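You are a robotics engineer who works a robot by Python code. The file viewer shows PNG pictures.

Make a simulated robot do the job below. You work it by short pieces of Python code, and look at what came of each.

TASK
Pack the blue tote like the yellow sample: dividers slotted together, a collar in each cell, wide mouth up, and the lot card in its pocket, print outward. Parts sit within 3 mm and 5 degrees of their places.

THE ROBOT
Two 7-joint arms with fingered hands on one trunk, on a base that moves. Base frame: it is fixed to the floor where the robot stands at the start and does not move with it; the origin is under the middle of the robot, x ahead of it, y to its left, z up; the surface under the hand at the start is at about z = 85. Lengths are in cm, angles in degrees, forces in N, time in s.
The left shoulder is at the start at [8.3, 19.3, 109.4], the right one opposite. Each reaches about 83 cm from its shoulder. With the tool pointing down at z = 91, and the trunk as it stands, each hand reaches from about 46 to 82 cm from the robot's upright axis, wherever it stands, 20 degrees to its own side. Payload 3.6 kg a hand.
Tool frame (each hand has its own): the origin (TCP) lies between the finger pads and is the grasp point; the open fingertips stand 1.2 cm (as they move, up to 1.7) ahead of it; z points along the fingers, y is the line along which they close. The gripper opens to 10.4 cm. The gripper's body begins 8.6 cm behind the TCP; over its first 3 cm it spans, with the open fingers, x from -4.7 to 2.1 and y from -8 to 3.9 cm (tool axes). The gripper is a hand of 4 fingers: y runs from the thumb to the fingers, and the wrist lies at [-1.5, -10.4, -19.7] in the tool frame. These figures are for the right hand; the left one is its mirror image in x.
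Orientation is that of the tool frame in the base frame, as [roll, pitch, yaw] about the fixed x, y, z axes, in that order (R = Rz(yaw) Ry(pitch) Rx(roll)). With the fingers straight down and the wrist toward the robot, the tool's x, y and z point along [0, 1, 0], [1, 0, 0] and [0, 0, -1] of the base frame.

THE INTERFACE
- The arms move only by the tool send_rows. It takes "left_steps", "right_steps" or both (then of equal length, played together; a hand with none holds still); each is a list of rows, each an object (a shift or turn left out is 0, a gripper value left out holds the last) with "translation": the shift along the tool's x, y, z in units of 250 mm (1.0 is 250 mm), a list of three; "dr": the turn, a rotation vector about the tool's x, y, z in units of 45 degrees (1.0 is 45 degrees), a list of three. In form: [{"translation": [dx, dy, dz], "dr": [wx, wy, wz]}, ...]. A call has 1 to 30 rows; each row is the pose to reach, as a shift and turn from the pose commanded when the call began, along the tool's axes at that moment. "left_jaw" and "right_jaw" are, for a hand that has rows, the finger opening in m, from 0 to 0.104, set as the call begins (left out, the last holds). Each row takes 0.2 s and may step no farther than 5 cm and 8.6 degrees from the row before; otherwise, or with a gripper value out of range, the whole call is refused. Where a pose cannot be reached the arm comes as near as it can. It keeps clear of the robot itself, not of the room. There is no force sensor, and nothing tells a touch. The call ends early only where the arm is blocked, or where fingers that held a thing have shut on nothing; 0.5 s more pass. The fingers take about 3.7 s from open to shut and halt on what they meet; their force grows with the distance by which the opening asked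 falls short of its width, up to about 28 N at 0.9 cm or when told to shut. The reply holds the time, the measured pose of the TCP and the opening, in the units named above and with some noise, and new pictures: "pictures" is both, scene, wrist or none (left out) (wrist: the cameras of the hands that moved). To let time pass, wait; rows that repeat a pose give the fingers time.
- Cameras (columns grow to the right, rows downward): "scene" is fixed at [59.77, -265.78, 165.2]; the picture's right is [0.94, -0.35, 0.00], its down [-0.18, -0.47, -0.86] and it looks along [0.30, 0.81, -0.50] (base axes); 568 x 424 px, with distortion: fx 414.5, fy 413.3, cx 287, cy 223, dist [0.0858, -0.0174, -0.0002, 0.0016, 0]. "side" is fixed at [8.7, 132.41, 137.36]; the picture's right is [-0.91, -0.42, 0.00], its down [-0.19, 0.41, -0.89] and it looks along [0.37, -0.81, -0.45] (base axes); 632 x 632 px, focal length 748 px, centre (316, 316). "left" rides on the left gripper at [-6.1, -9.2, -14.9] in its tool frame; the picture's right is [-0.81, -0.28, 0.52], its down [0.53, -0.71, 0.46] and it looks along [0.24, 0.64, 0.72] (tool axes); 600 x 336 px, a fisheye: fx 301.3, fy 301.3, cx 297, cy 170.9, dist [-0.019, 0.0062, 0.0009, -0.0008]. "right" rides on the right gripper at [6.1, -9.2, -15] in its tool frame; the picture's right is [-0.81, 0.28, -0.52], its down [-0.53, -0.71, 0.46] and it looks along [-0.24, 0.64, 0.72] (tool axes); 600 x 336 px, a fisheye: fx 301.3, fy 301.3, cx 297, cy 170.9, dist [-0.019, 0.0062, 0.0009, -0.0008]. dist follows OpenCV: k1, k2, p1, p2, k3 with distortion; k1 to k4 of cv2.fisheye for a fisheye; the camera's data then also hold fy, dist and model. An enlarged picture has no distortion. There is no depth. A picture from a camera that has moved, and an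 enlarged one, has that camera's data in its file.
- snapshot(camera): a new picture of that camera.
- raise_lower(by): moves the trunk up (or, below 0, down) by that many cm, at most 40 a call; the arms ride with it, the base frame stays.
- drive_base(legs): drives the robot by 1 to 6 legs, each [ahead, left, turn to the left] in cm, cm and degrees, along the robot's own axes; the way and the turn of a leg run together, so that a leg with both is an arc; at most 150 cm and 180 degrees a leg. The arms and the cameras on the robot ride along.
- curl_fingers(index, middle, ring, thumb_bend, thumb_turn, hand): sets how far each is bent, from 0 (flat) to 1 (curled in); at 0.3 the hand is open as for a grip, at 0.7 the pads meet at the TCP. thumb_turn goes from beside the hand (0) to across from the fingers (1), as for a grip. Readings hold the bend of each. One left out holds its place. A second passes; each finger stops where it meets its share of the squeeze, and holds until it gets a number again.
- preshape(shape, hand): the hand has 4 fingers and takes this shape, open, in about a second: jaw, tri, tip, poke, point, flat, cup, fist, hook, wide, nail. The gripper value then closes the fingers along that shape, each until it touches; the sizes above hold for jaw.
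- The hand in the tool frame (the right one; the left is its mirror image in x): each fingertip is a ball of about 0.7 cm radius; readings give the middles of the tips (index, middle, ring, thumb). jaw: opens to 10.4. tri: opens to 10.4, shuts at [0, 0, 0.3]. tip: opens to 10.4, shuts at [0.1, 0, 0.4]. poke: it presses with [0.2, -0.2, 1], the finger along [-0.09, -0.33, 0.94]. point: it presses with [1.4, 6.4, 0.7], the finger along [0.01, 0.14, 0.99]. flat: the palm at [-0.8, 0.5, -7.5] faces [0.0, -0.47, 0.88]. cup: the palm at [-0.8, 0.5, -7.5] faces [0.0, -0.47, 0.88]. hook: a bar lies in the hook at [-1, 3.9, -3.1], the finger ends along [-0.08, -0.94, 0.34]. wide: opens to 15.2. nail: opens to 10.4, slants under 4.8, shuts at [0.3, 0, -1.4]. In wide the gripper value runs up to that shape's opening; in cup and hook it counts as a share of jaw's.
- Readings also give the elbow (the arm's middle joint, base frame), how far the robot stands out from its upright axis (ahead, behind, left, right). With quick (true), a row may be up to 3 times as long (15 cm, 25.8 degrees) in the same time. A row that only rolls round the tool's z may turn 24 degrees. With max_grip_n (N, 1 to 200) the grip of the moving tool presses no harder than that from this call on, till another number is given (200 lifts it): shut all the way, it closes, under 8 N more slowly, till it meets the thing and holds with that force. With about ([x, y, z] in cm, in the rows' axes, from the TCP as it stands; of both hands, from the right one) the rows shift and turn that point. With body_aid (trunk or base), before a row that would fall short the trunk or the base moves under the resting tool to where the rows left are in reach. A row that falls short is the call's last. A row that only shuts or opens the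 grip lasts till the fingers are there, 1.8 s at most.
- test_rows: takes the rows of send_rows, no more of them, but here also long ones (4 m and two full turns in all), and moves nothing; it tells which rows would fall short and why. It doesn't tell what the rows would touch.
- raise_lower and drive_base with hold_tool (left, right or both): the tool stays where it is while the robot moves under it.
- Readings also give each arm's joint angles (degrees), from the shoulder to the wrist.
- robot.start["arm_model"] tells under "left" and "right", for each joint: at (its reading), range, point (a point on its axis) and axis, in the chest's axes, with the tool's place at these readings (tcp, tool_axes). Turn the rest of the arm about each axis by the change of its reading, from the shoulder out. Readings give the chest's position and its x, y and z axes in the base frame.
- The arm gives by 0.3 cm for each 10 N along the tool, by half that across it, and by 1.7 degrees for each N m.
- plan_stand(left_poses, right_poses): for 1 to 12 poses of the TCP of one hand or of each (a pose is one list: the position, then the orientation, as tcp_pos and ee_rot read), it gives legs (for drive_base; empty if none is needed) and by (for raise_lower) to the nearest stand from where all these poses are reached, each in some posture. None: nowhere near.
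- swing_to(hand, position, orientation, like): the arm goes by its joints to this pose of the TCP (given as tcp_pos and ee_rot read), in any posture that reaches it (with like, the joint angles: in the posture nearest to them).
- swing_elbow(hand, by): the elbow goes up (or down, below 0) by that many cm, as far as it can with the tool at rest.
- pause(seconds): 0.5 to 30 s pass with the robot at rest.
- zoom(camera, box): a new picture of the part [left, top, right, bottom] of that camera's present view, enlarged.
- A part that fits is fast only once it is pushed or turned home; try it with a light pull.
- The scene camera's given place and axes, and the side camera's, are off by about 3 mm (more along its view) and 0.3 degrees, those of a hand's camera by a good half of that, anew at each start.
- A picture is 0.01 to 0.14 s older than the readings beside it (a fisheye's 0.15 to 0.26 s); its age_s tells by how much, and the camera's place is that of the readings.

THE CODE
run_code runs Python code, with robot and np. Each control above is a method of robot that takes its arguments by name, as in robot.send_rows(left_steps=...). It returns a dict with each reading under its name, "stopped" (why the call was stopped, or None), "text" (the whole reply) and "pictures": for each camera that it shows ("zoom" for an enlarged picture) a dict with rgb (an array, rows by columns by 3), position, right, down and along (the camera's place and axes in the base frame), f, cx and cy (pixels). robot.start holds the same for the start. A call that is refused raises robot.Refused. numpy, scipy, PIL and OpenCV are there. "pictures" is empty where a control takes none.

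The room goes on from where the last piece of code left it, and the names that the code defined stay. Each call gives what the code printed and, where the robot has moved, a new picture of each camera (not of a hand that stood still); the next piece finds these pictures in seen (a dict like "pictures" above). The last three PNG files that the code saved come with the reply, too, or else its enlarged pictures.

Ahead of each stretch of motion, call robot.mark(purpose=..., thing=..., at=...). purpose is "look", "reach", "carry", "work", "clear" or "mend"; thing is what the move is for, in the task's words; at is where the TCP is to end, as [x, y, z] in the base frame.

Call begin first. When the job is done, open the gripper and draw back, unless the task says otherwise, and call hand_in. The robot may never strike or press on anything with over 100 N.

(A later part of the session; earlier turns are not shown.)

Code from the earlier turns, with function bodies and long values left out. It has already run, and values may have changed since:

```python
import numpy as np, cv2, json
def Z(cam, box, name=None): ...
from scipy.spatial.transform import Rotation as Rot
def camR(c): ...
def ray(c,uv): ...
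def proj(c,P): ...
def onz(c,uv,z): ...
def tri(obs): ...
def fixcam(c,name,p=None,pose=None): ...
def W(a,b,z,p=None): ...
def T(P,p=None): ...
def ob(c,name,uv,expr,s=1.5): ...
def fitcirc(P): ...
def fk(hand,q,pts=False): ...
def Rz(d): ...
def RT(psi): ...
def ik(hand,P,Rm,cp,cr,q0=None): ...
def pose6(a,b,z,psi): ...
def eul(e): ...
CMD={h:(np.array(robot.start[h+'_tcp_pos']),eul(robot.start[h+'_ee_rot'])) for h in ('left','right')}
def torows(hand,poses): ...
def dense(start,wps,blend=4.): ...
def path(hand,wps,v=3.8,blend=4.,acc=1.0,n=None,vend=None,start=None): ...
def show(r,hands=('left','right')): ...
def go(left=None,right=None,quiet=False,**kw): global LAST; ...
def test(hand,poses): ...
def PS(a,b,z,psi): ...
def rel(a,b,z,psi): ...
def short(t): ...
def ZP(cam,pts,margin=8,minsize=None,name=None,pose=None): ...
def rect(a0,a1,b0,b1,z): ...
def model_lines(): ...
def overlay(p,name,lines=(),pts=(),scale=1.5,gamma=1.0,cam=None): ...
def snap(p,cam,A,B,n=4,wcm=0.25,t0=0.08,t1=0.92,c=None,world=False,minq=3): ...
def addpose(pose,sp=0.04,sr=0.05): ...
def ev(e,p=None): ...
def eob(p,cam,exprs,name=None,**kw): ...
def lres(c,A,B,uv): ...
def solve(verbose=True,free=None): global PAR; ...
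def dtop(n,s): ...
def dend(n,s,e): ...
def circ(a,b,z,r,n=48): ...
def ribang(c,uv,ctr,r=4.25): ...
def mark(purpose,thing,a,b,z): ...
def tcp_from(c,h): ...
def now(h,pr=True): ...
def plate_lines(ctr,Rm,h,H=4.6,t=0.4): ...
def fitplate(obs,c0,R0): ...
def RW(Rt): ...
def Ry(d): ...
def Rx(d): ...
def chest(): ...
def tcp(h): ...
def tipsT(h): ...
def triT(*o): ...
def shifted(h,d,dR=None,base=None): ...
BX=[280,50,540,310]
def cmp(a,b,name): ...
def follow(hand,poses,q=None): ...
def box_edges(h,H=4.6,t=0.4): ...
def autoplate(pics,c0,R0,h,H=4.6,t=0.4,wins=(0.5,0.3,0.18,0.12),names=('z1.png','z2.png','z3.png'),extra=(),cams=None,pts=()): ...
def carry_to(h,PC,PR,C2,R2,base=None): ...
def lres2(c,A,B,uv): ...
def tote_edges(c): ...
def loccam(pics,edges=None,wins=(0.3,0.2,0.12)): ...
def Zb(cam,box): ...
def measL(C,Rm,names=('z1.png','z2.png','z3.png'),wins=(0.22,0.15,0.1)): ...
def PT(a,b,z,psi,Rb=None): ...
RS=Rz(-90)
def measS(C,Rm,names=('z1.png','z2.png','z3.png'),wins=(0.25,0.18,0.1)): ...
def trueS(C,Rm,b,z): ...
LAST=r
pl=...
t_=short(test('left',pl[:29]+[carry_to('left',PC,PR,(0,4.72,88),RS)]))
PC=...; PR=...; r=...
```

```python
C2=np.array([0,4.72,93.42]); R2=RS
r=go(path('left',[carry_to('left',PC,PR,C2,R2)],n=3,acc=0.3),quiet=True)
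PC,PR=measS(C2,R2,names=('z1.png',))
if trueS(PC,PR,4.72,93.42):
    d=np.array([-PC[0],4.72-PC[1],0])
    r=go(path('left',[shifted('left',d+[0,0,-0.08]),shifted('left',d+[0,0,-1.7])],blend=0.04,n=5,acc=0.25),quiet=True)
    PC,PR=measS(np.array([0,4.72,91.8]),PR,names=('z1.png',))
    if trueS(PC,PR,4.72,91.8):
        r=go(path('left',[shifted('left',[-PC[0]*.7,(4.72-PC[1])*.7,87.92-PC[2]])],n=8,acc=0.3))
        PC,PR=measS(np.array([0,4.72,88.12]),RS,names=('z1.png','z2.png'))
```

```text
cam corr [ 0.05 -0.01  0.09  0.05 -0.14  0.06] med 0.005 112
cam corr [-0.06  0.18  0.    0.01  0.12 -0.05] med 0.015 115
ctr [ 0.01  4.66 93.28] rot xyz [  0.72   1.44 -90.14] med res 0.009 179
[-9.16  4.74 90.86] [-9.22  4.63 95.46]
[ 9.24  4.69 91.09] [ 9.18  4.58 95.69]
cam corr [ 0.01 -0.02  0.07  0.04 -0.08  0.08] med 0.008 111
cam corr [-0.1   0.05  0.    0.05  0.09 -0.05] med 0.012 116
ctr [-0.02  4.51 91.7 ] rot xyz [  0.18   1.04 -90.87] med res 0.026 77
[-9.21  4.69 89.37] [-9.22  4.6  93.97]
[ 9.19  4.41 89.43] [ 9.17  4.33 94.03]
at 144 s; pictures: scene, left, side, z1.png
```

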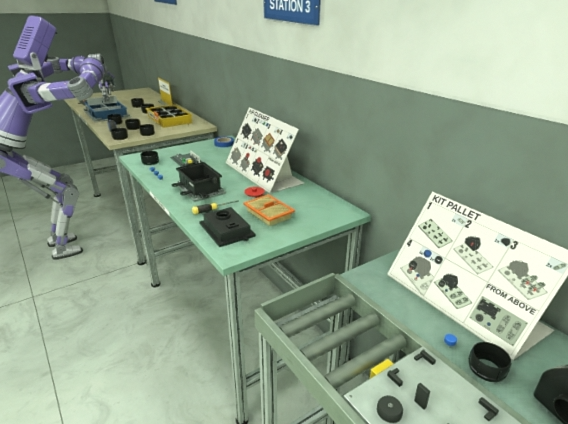

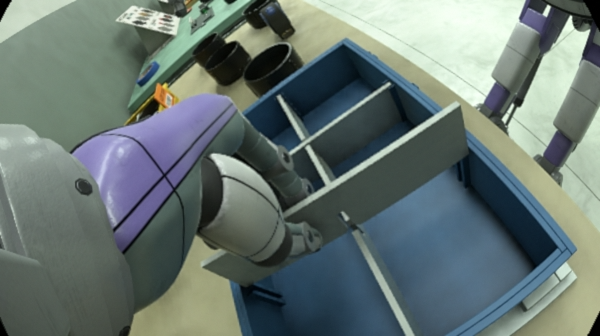

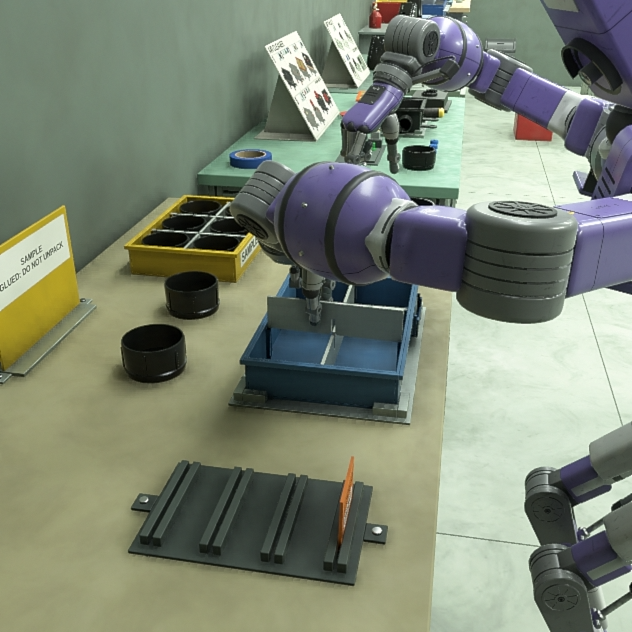

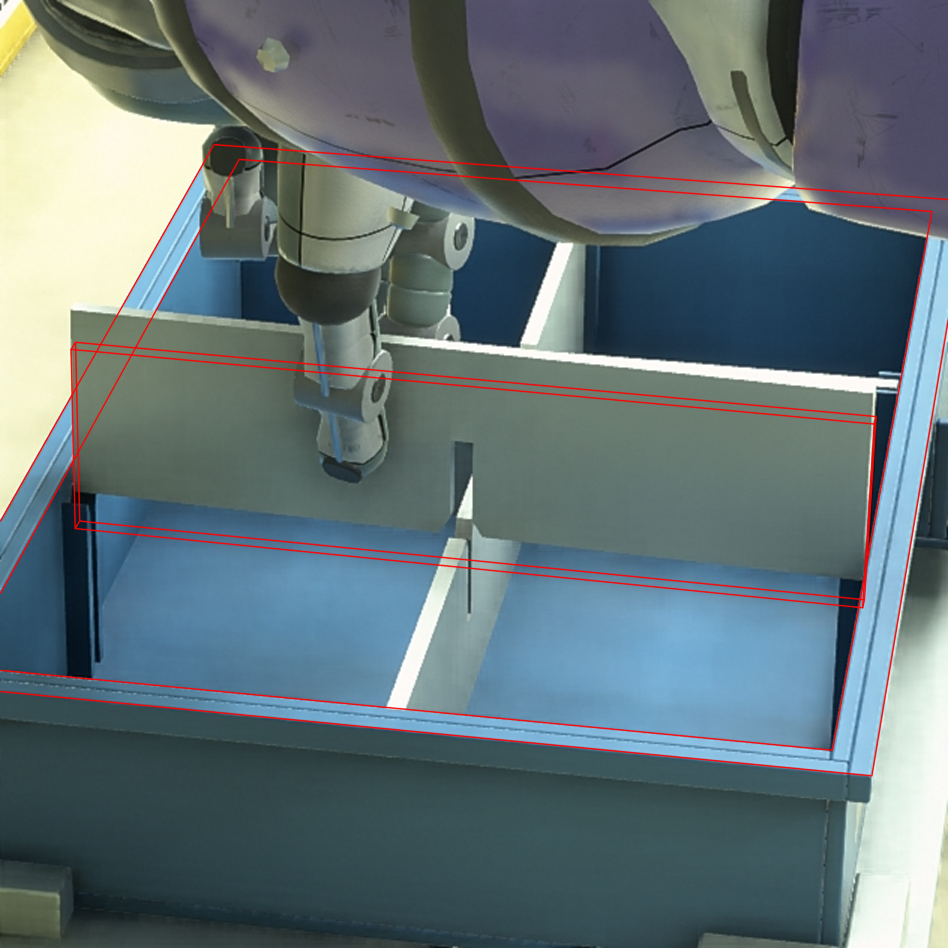

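```python
show(LAST,['left'])
PC,PR=measS(np.array([0,4.55,92.55]),Rz(-91)@Rx(1),wins=(0.4,0.3,0.2,0.12,0.1),names=('z1.png',))
g=ZP('right',[(9.3,4.72,90.5)],20,name='z2.png'); g=ZP('left',[(-9.3,4.72,90.5)],25,name='z3.png')
```

```text
t 140.2 stopped None chest [7.33, 22.77, 110.48]
  left tcp(T) [ 2.28  4.5  93.24] rot [ -1.7  -3.9 -94.1] err [-0.06 -0.13  0.53] [-0.02 -0.12  0.18] open 0.0 q [-45.7, 124.3, 78.7, 90.6, 134.2, -70.3, -66.5] 
    tips [[-0.92, 0.53, 0.37], [0.85, 0.63, 0.46], [2.52, -0.48, -6.52], [-0.04, -0.87, 0.32]] elbow [-19.9  29.8 112.9]
cam corr [ 0.03 -0.    0.09  0.08 -0.09  0.05] med 0.007 116
cam corr [-0.1   0.06 -0.01  0.05  0.08 -0.05] med 0.012 115
ctr [-0.02  4.74 92.72] rot xyz [ -0.06   3.3  -92.81] med res 0.006 177
[-9.21  5.32 90.44] [-9.22  5.06 95.03]
[ 9.17  4.42 90.42] [ 9.16  4.15 95.01]
at 153 s; pictures: z1.png, z2.png, z3.png
```

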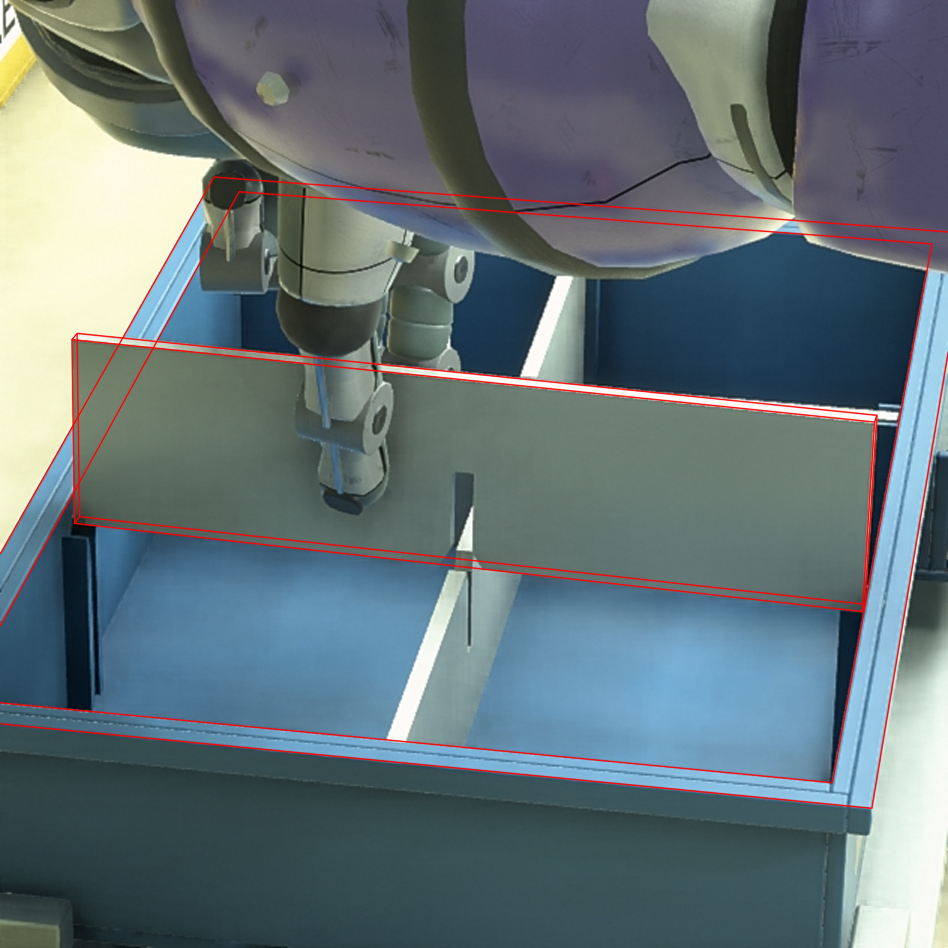

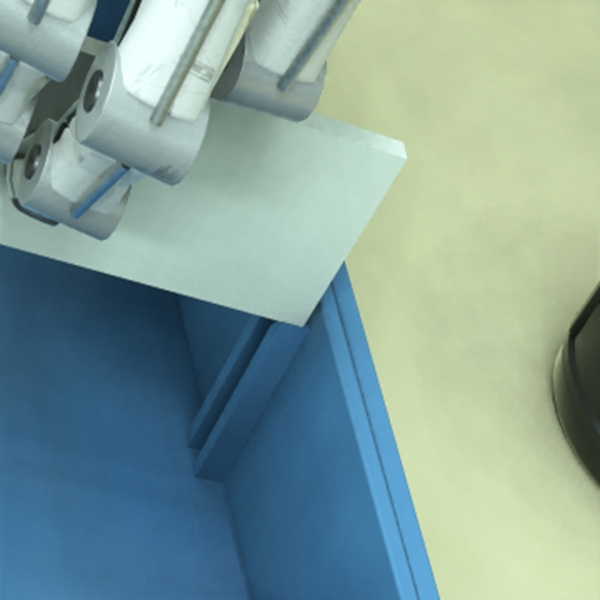

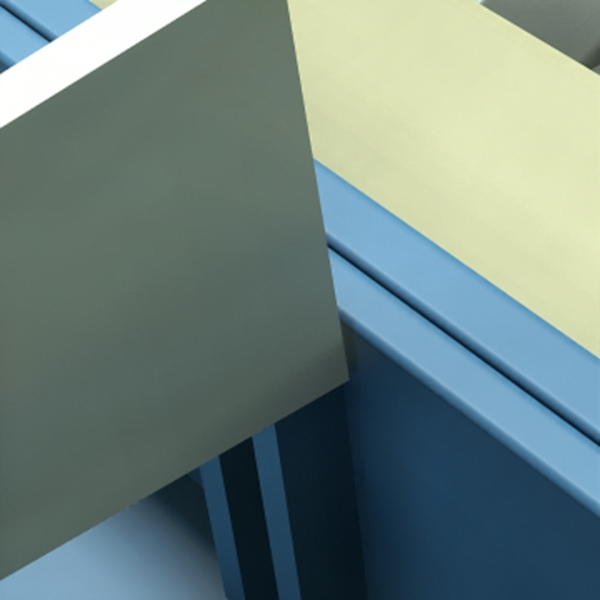

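```python
mark('mend','second short divider',2.3,4.72,88.7)
r=go(path('left',[shifted('left',[0,0,0.7])],n=2,acc=0.4))
h0=Z('left',BX); q0=robot.snapshot(camera='right')['pictures']['right']
PC,PR=measS(PC+[0,0,0.25],Rz(1)@PR,wins=(0.4,0.3,0.2,0.12,0.1),names=('z1.png',))
h1=Z('left',BX); q1=robot.snapshot(camera='right')['pictures']['right']; cmp(h0,h1,'z2.png'); cmp(q0,q1,'z3.png')
```

```text
t 154.2 stopped None chest [7.37, 22.8, 110.48]
  left tcp(T) [ 2.25  4.64 93.53] rot [ -1.9  -3.8 -94.2] err [-0.1   0.01  0.12] [0.1  0.07 0.08] open 0.0 q [-45.3, 124.2, 78.6, 90.6, 134.3, -70.8, -66.3] 
    tips [[-0.89, 0.75, 0.37], [0.78, 0.68, 0.52], [2.52, -0.48, -6.52], [0.06, -0.79, 0.28]] elbow [-20.1  30.  112.9]
cam corr [ 0.   -0.03  0.08  0.02 -0.07  0.1 ] med 0.008 110
cam corr [-0.05  0.06 -0.08  0.08  0.07 -0.06] med 0.013 117
ctr [-0.11  4.78 92.91] rot xyz [  2.03   0.45 -90.23] med res 0.02 175
[-9.22  4.84 90.28] [-9.38  4.81 94.88]
[ 9.17  4.76 90.93] [ 9.01  4.73 95.53]
at 162 s; pictures: scene, left, side, z1.png, z2.png, z3.png
```

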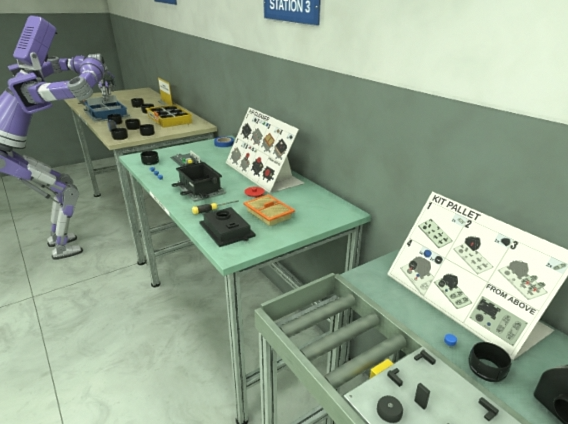

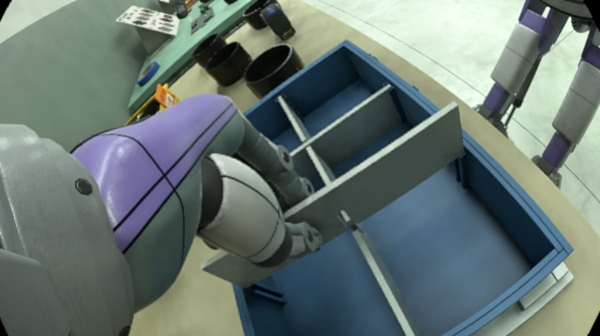

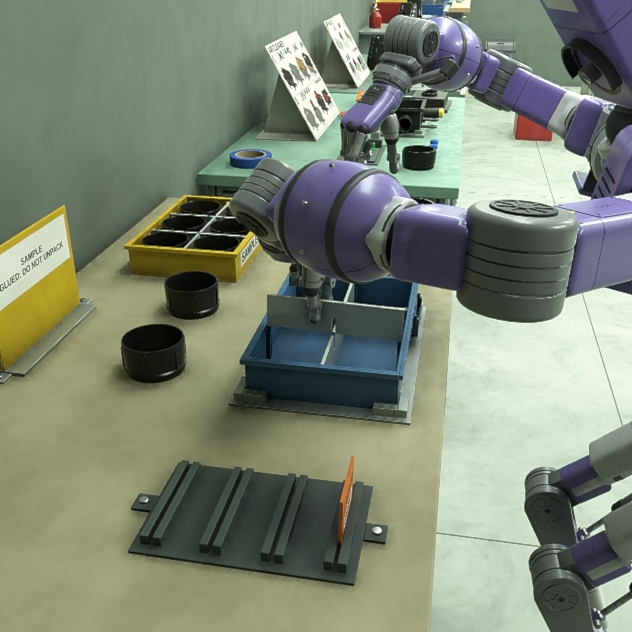

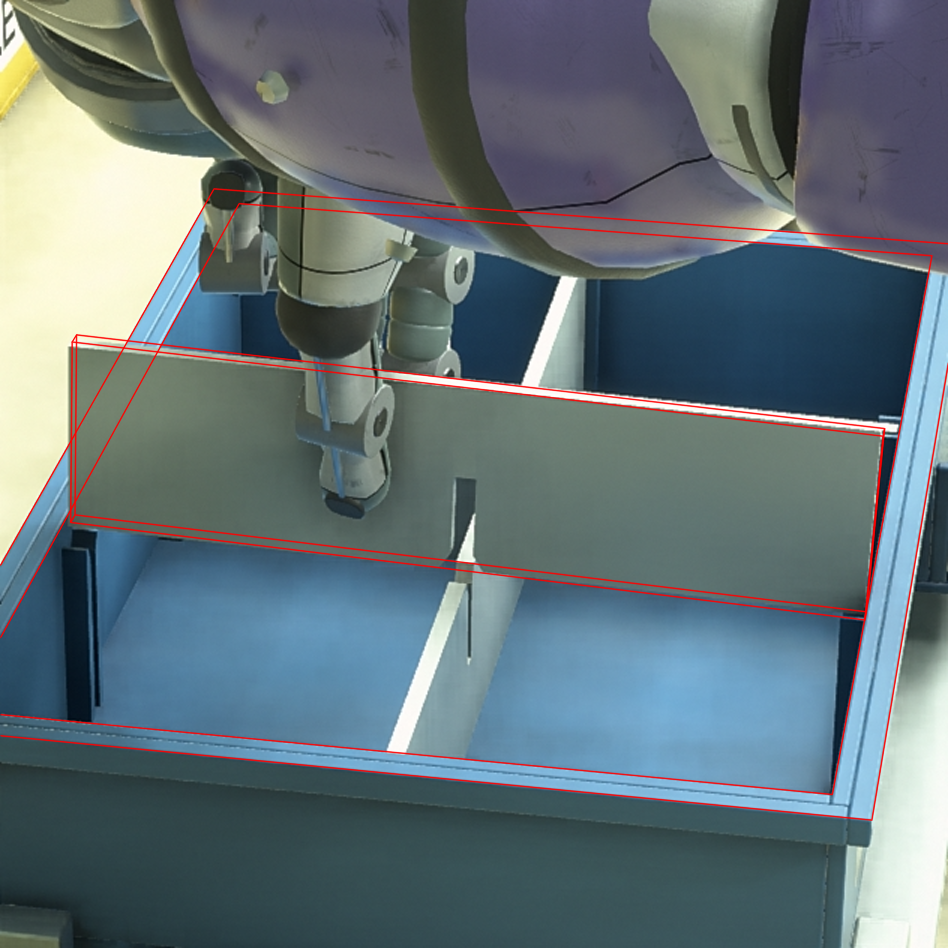

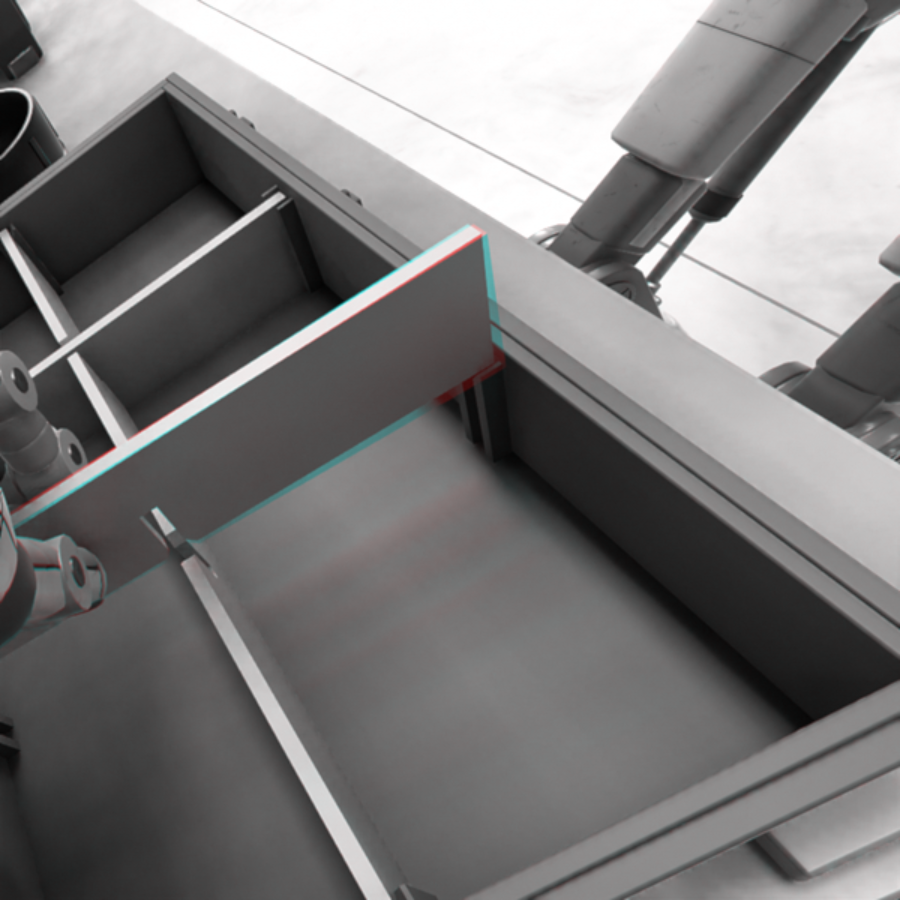

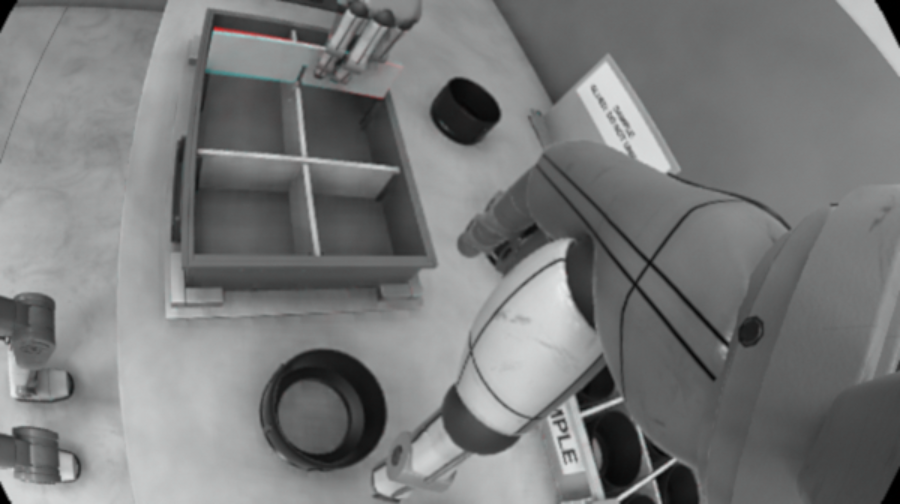

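```python
PC,PR=measS(PC,PR,names=('z1.png',))
ends=[PC+PR@[0,y,-2.3] for y in (-9.2,9.2)]
if max(abs(e[1]-4.74) for e in ends)<0.22:
    mark('carry','second short divider',2.3,4.72,88.7)
    e=Rot.from_matrix(RS.T@PR).as_euler('xyz',degrees=True)
    R2=RS@Rx(e[0]*0.5); C2=np.array([-0.03,4.74,91.8])
    r=go(path('left',[carry_to('left',PC,PR,C2,R2)],n=4,acc=0.3))
    PC,PR=measS(C2,R2,wins=(0.35,0.25,0.18,0.1))
```

```text
cam corr [ 0.05 -0.03  0.08  0.02 -0.13  0.08] med 0.006 110
cam corr [-0.05  0.06 -0.08  0.08  0.08 -0.05] med 0.012 115
ctr [-0.06  4.8  92.93] rot xyz [  1.33   0.45 -90.85] med res 0.01 177
[-9.2   4.96 90.42] [-9.31  4.92 95.01]
[ 9.19  4.68 90.84] [ 9.09  4.65 95.44]
t 168.7 stopped None chest [7.39, 22.81, 110.48]
  left tcp(T) [ 2.53  4.49 92.55] rot [ -2.1  -4.2 -93.5] err [ 0.15 -0.12  0.3 ] [ 0.16 -0.37 -0.16] open 0.0 q [-46.3, 124.1, 78.2, 90.6, 134.3, -69.6, -66.8] 
    tips [[-0.89, 0.75, 0.37], [0.8, 0.61, 0.49], [2.52, -0.48, -6.52], [0.06, -0.79, 0.28]] elbow [-20.   30.  112.6]
cam corr [ 0.06 -0.01  0.09  0.06 -0.15  0.05] med 0.007 114
cam corr [-0.02  0.07 -0.09  0.05  0.1  -0.1 ] med 0.013 113
ctr [ 0.03  4.77 92.19] rot xyz [ -3.57   2.79 -91.18] med res 0.009 176
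[-9.29  5.05 90.47] [-9.01  4.82 95.05]
[ 9.07  4.73 89.32] [ 9.35  4.5  93.91]
at 172 s; pictures: scene, left, side, z1.png, z2.png, z3.png
```

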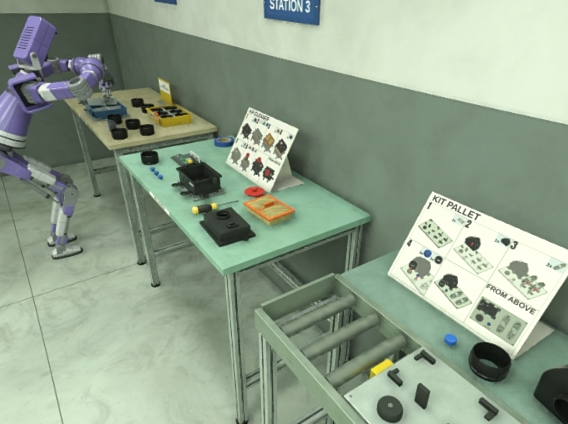

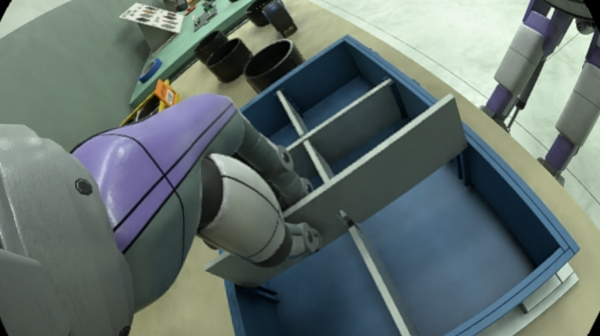

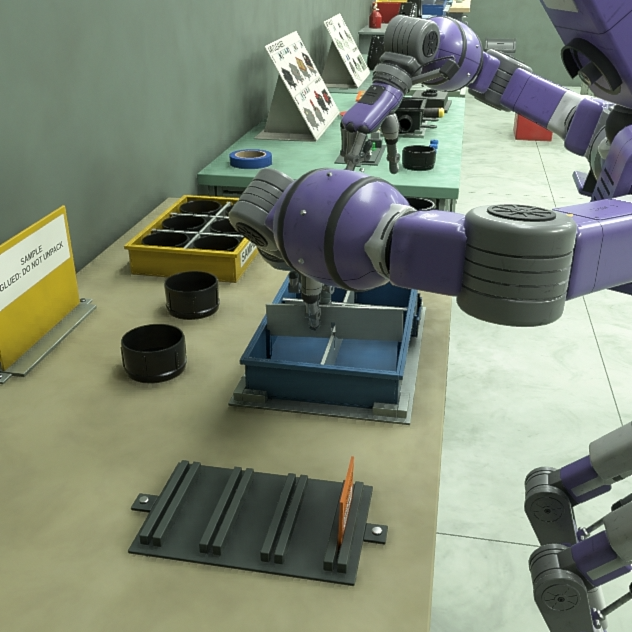

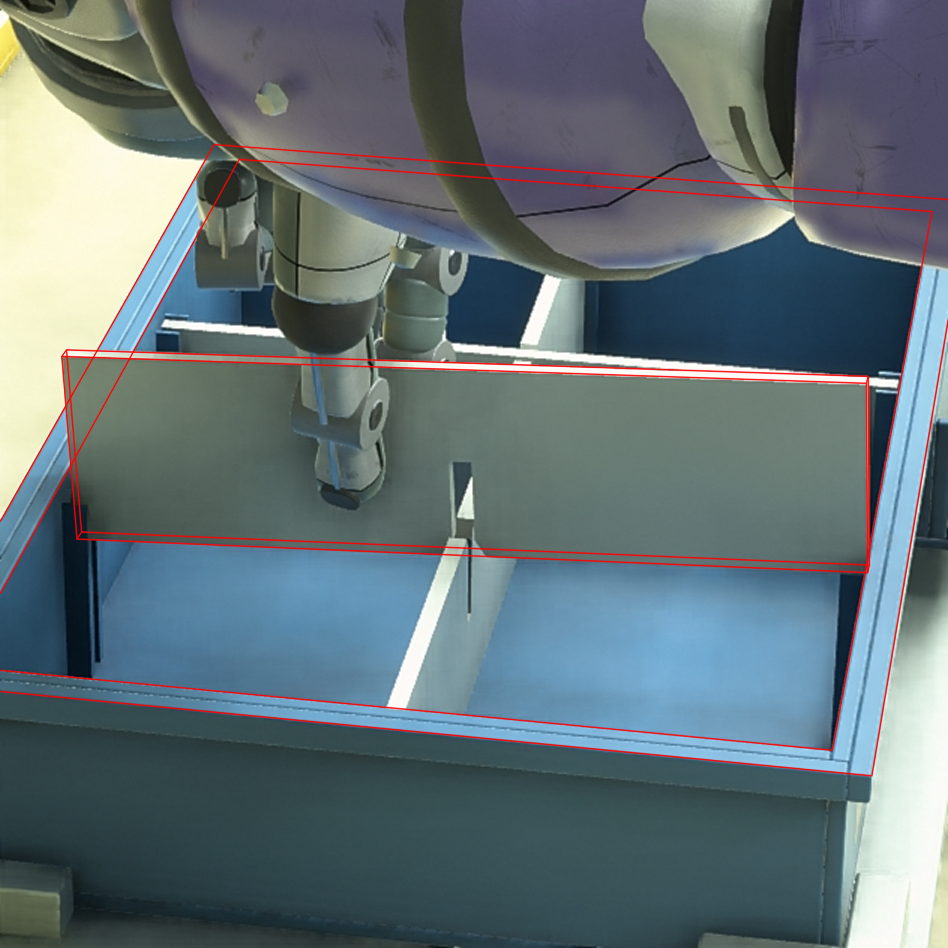

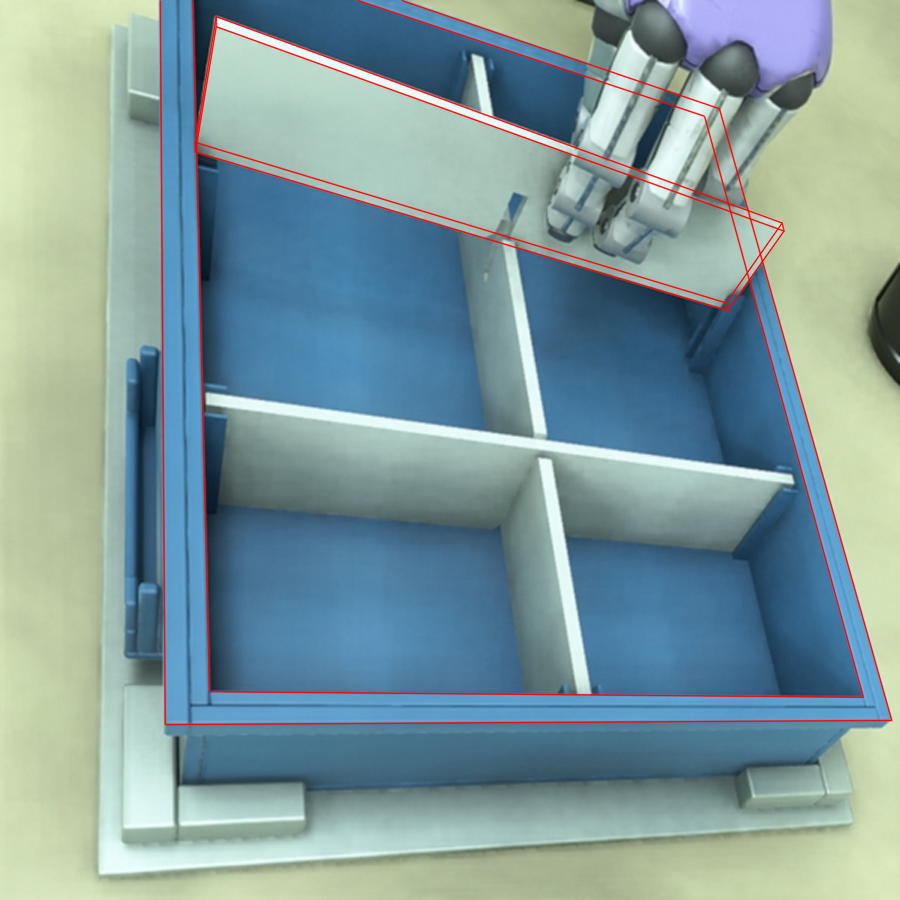

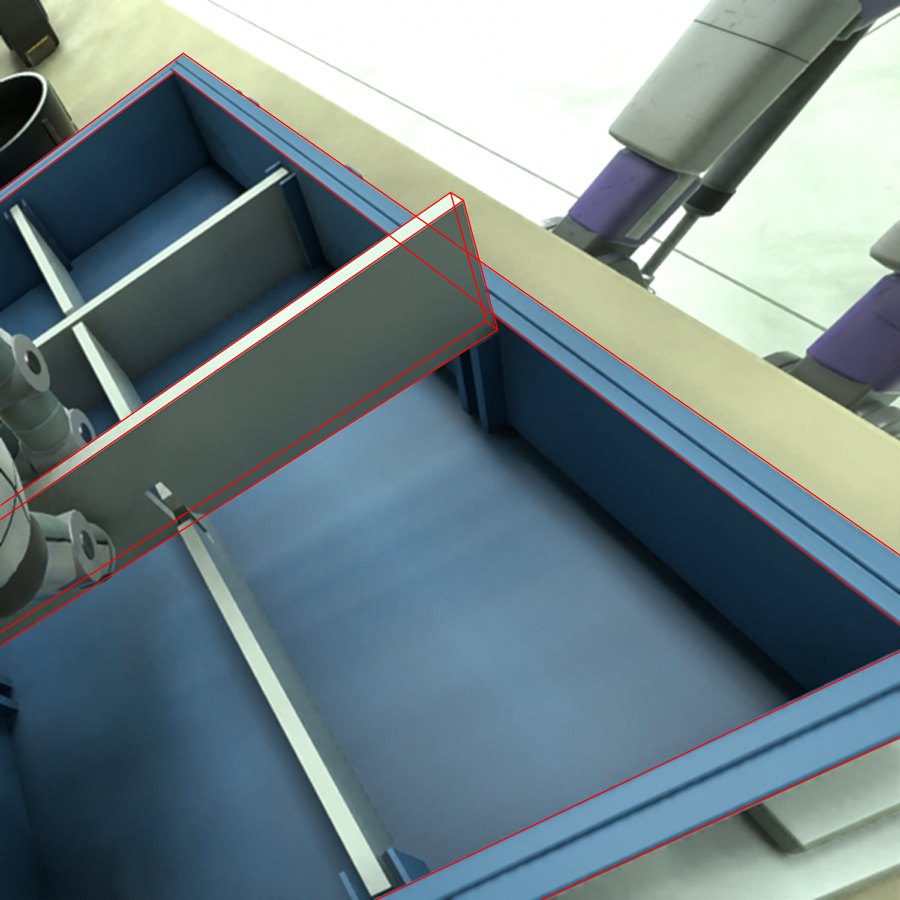

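```python
def about(h,pt,dR,d=(0,0,0)):
    return carry_to(h,np.array(pt,float),np.eye(3),np.array(pt,float)+d,dR)
mark('mend','second short divider',2.3,4.72,88.5)
r=go(path('left',[about('left',(9.1,4.73,90),Rz(2.2)@Rx(-1.5),(-0.08,0.08,0.25))],n=3,acc=0.4))
PC,PR=measS(PC+[0,-0.1,0],RS@Rx(-2)@Ry(1),wins=(0.4,0.3,0.2,0.12,0.1),names=(None,None,'z3.png'))
```

```text
t 174.3 stopped None chest [7.38, 22.81, 110.48]
  left tcp(T) [ 2.24  4.41 92.6 ] rot [ -2.1  -5.9 -91.4] err [-0.06 -0.08  0.09] [-0.03 -0.27 -0.19] open 0.0 q [-46.5, 122.8, 78.4, 91.8, 135.0, -67.5, -65.6] 
    tips [[-0.89, 0.75, 0.37], [0.8, 0.61, 0.49], [2.52, -0.48, -6.52], [0.06, -0.79, 0.28]] elbow [-20.7  30.4 112.3]
cam corr [ 0.09 -0.01  0.09  0.06 -0.18  0.03] med 0.008 109
cam corr [-0.1   0.12  0.02  0.06  0.09 -0.08] med 0.014 115
ctr [-0.09  4.55 92.16] rot xyz [  0.9    3.98 -89.96] med res 0.007 178
[-9.25  4.72 89.72] [-9.32  4.4  94.31]
[ 9.15  4.71 90.01] [ 9.07  4.39 94.59]
at 178 s; pictures: scene, side, z3.png
```

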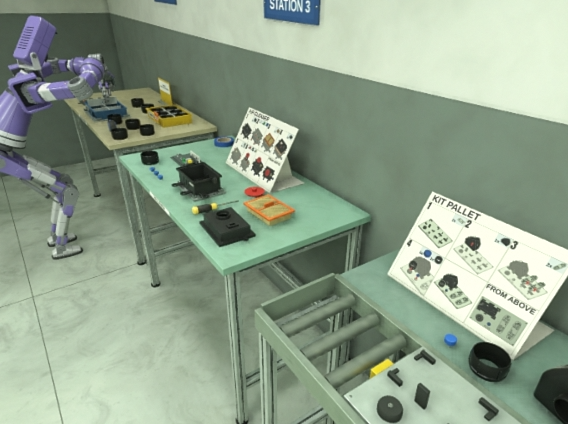

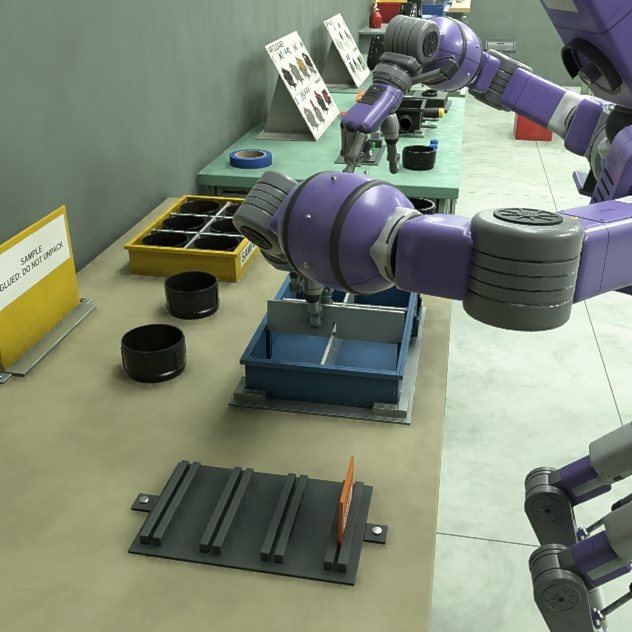

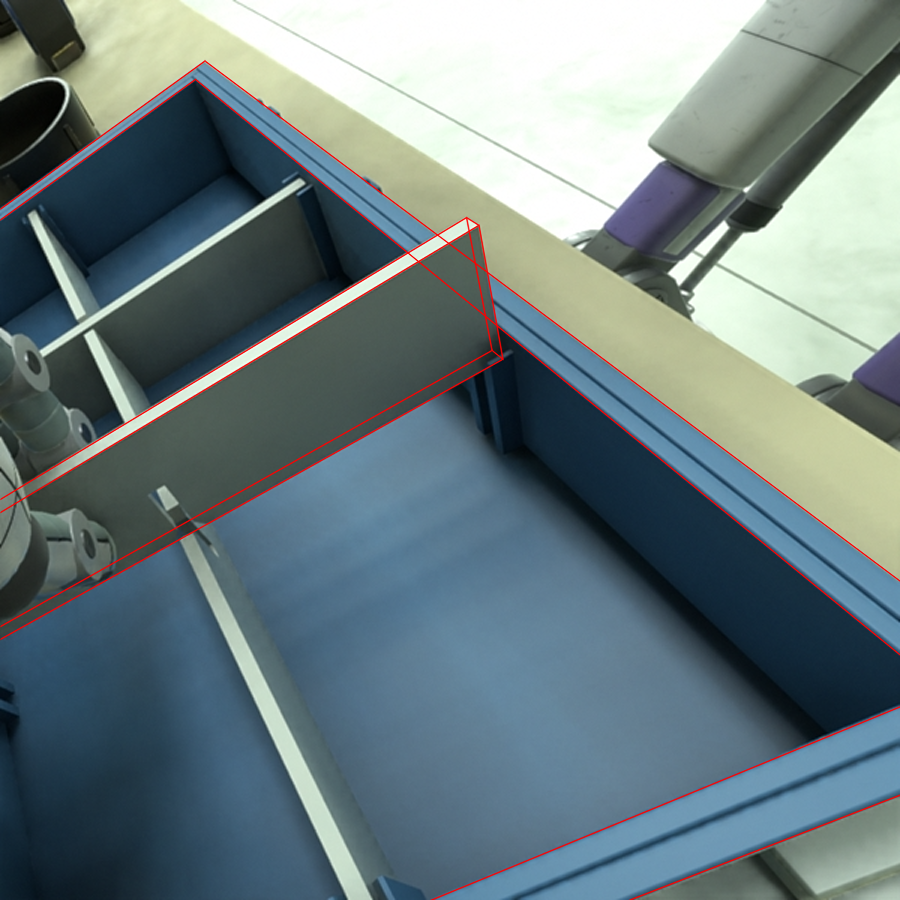

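```python
mark('carry','second short divider',2.35,4.65,88.5)
R2=RS@Ry(1.5)
r=go(path('left',[carry_to('left',PC,PR,(0.02,4.74,91.5),R2),carry_to('left',PC,PR,(0.02,4.76,87.9),R2)],blend=0.4,n=9,acc=0.25))
PC,PR=measS(np.array([0,4.72,88.12]),RS)
```

```text
t 181.5 stopped None chest [7.35, 22.79, 110.48]
  left tcp(T) [ 2.22  4.48 88.64] rot [ -3.3  -8.4 -90.8] err [-0.2  -0.23  0.42] [-0.01  0.1   0.23] open 0.0 q [-52.0, 122.7, 77.4, 89.7, 137.2, -64.4, -71.2] 
    tips [[-0.89, 0.75, 0.37], [0.91, 0.6, 0.5], [2.52, -0.48, -6.52], [0.06, -0.79, 0.28]] elbow [-20.1  30.7 110.7]
cam corr [ 0.05 -0.02  0.09  0.05 -0.15  0.06] med 0.006 106
cam corr [-0.36 -0.14  0.27 -0.14  0.71  0.09] med 0.015 104
ctr [ 0.09  4.79 88.05] rot xyz [ -0.84   3.75 -90.78] med res 0.027 127
[-9.14  5.06 85.89] [-9.07  4.75 90.48]
[ 9.26  4.82 85.62] [ 9.32  4.52 90.21]
at 185 s; pictures: scene, left, side, z1.png, z2.png, z3.png
```

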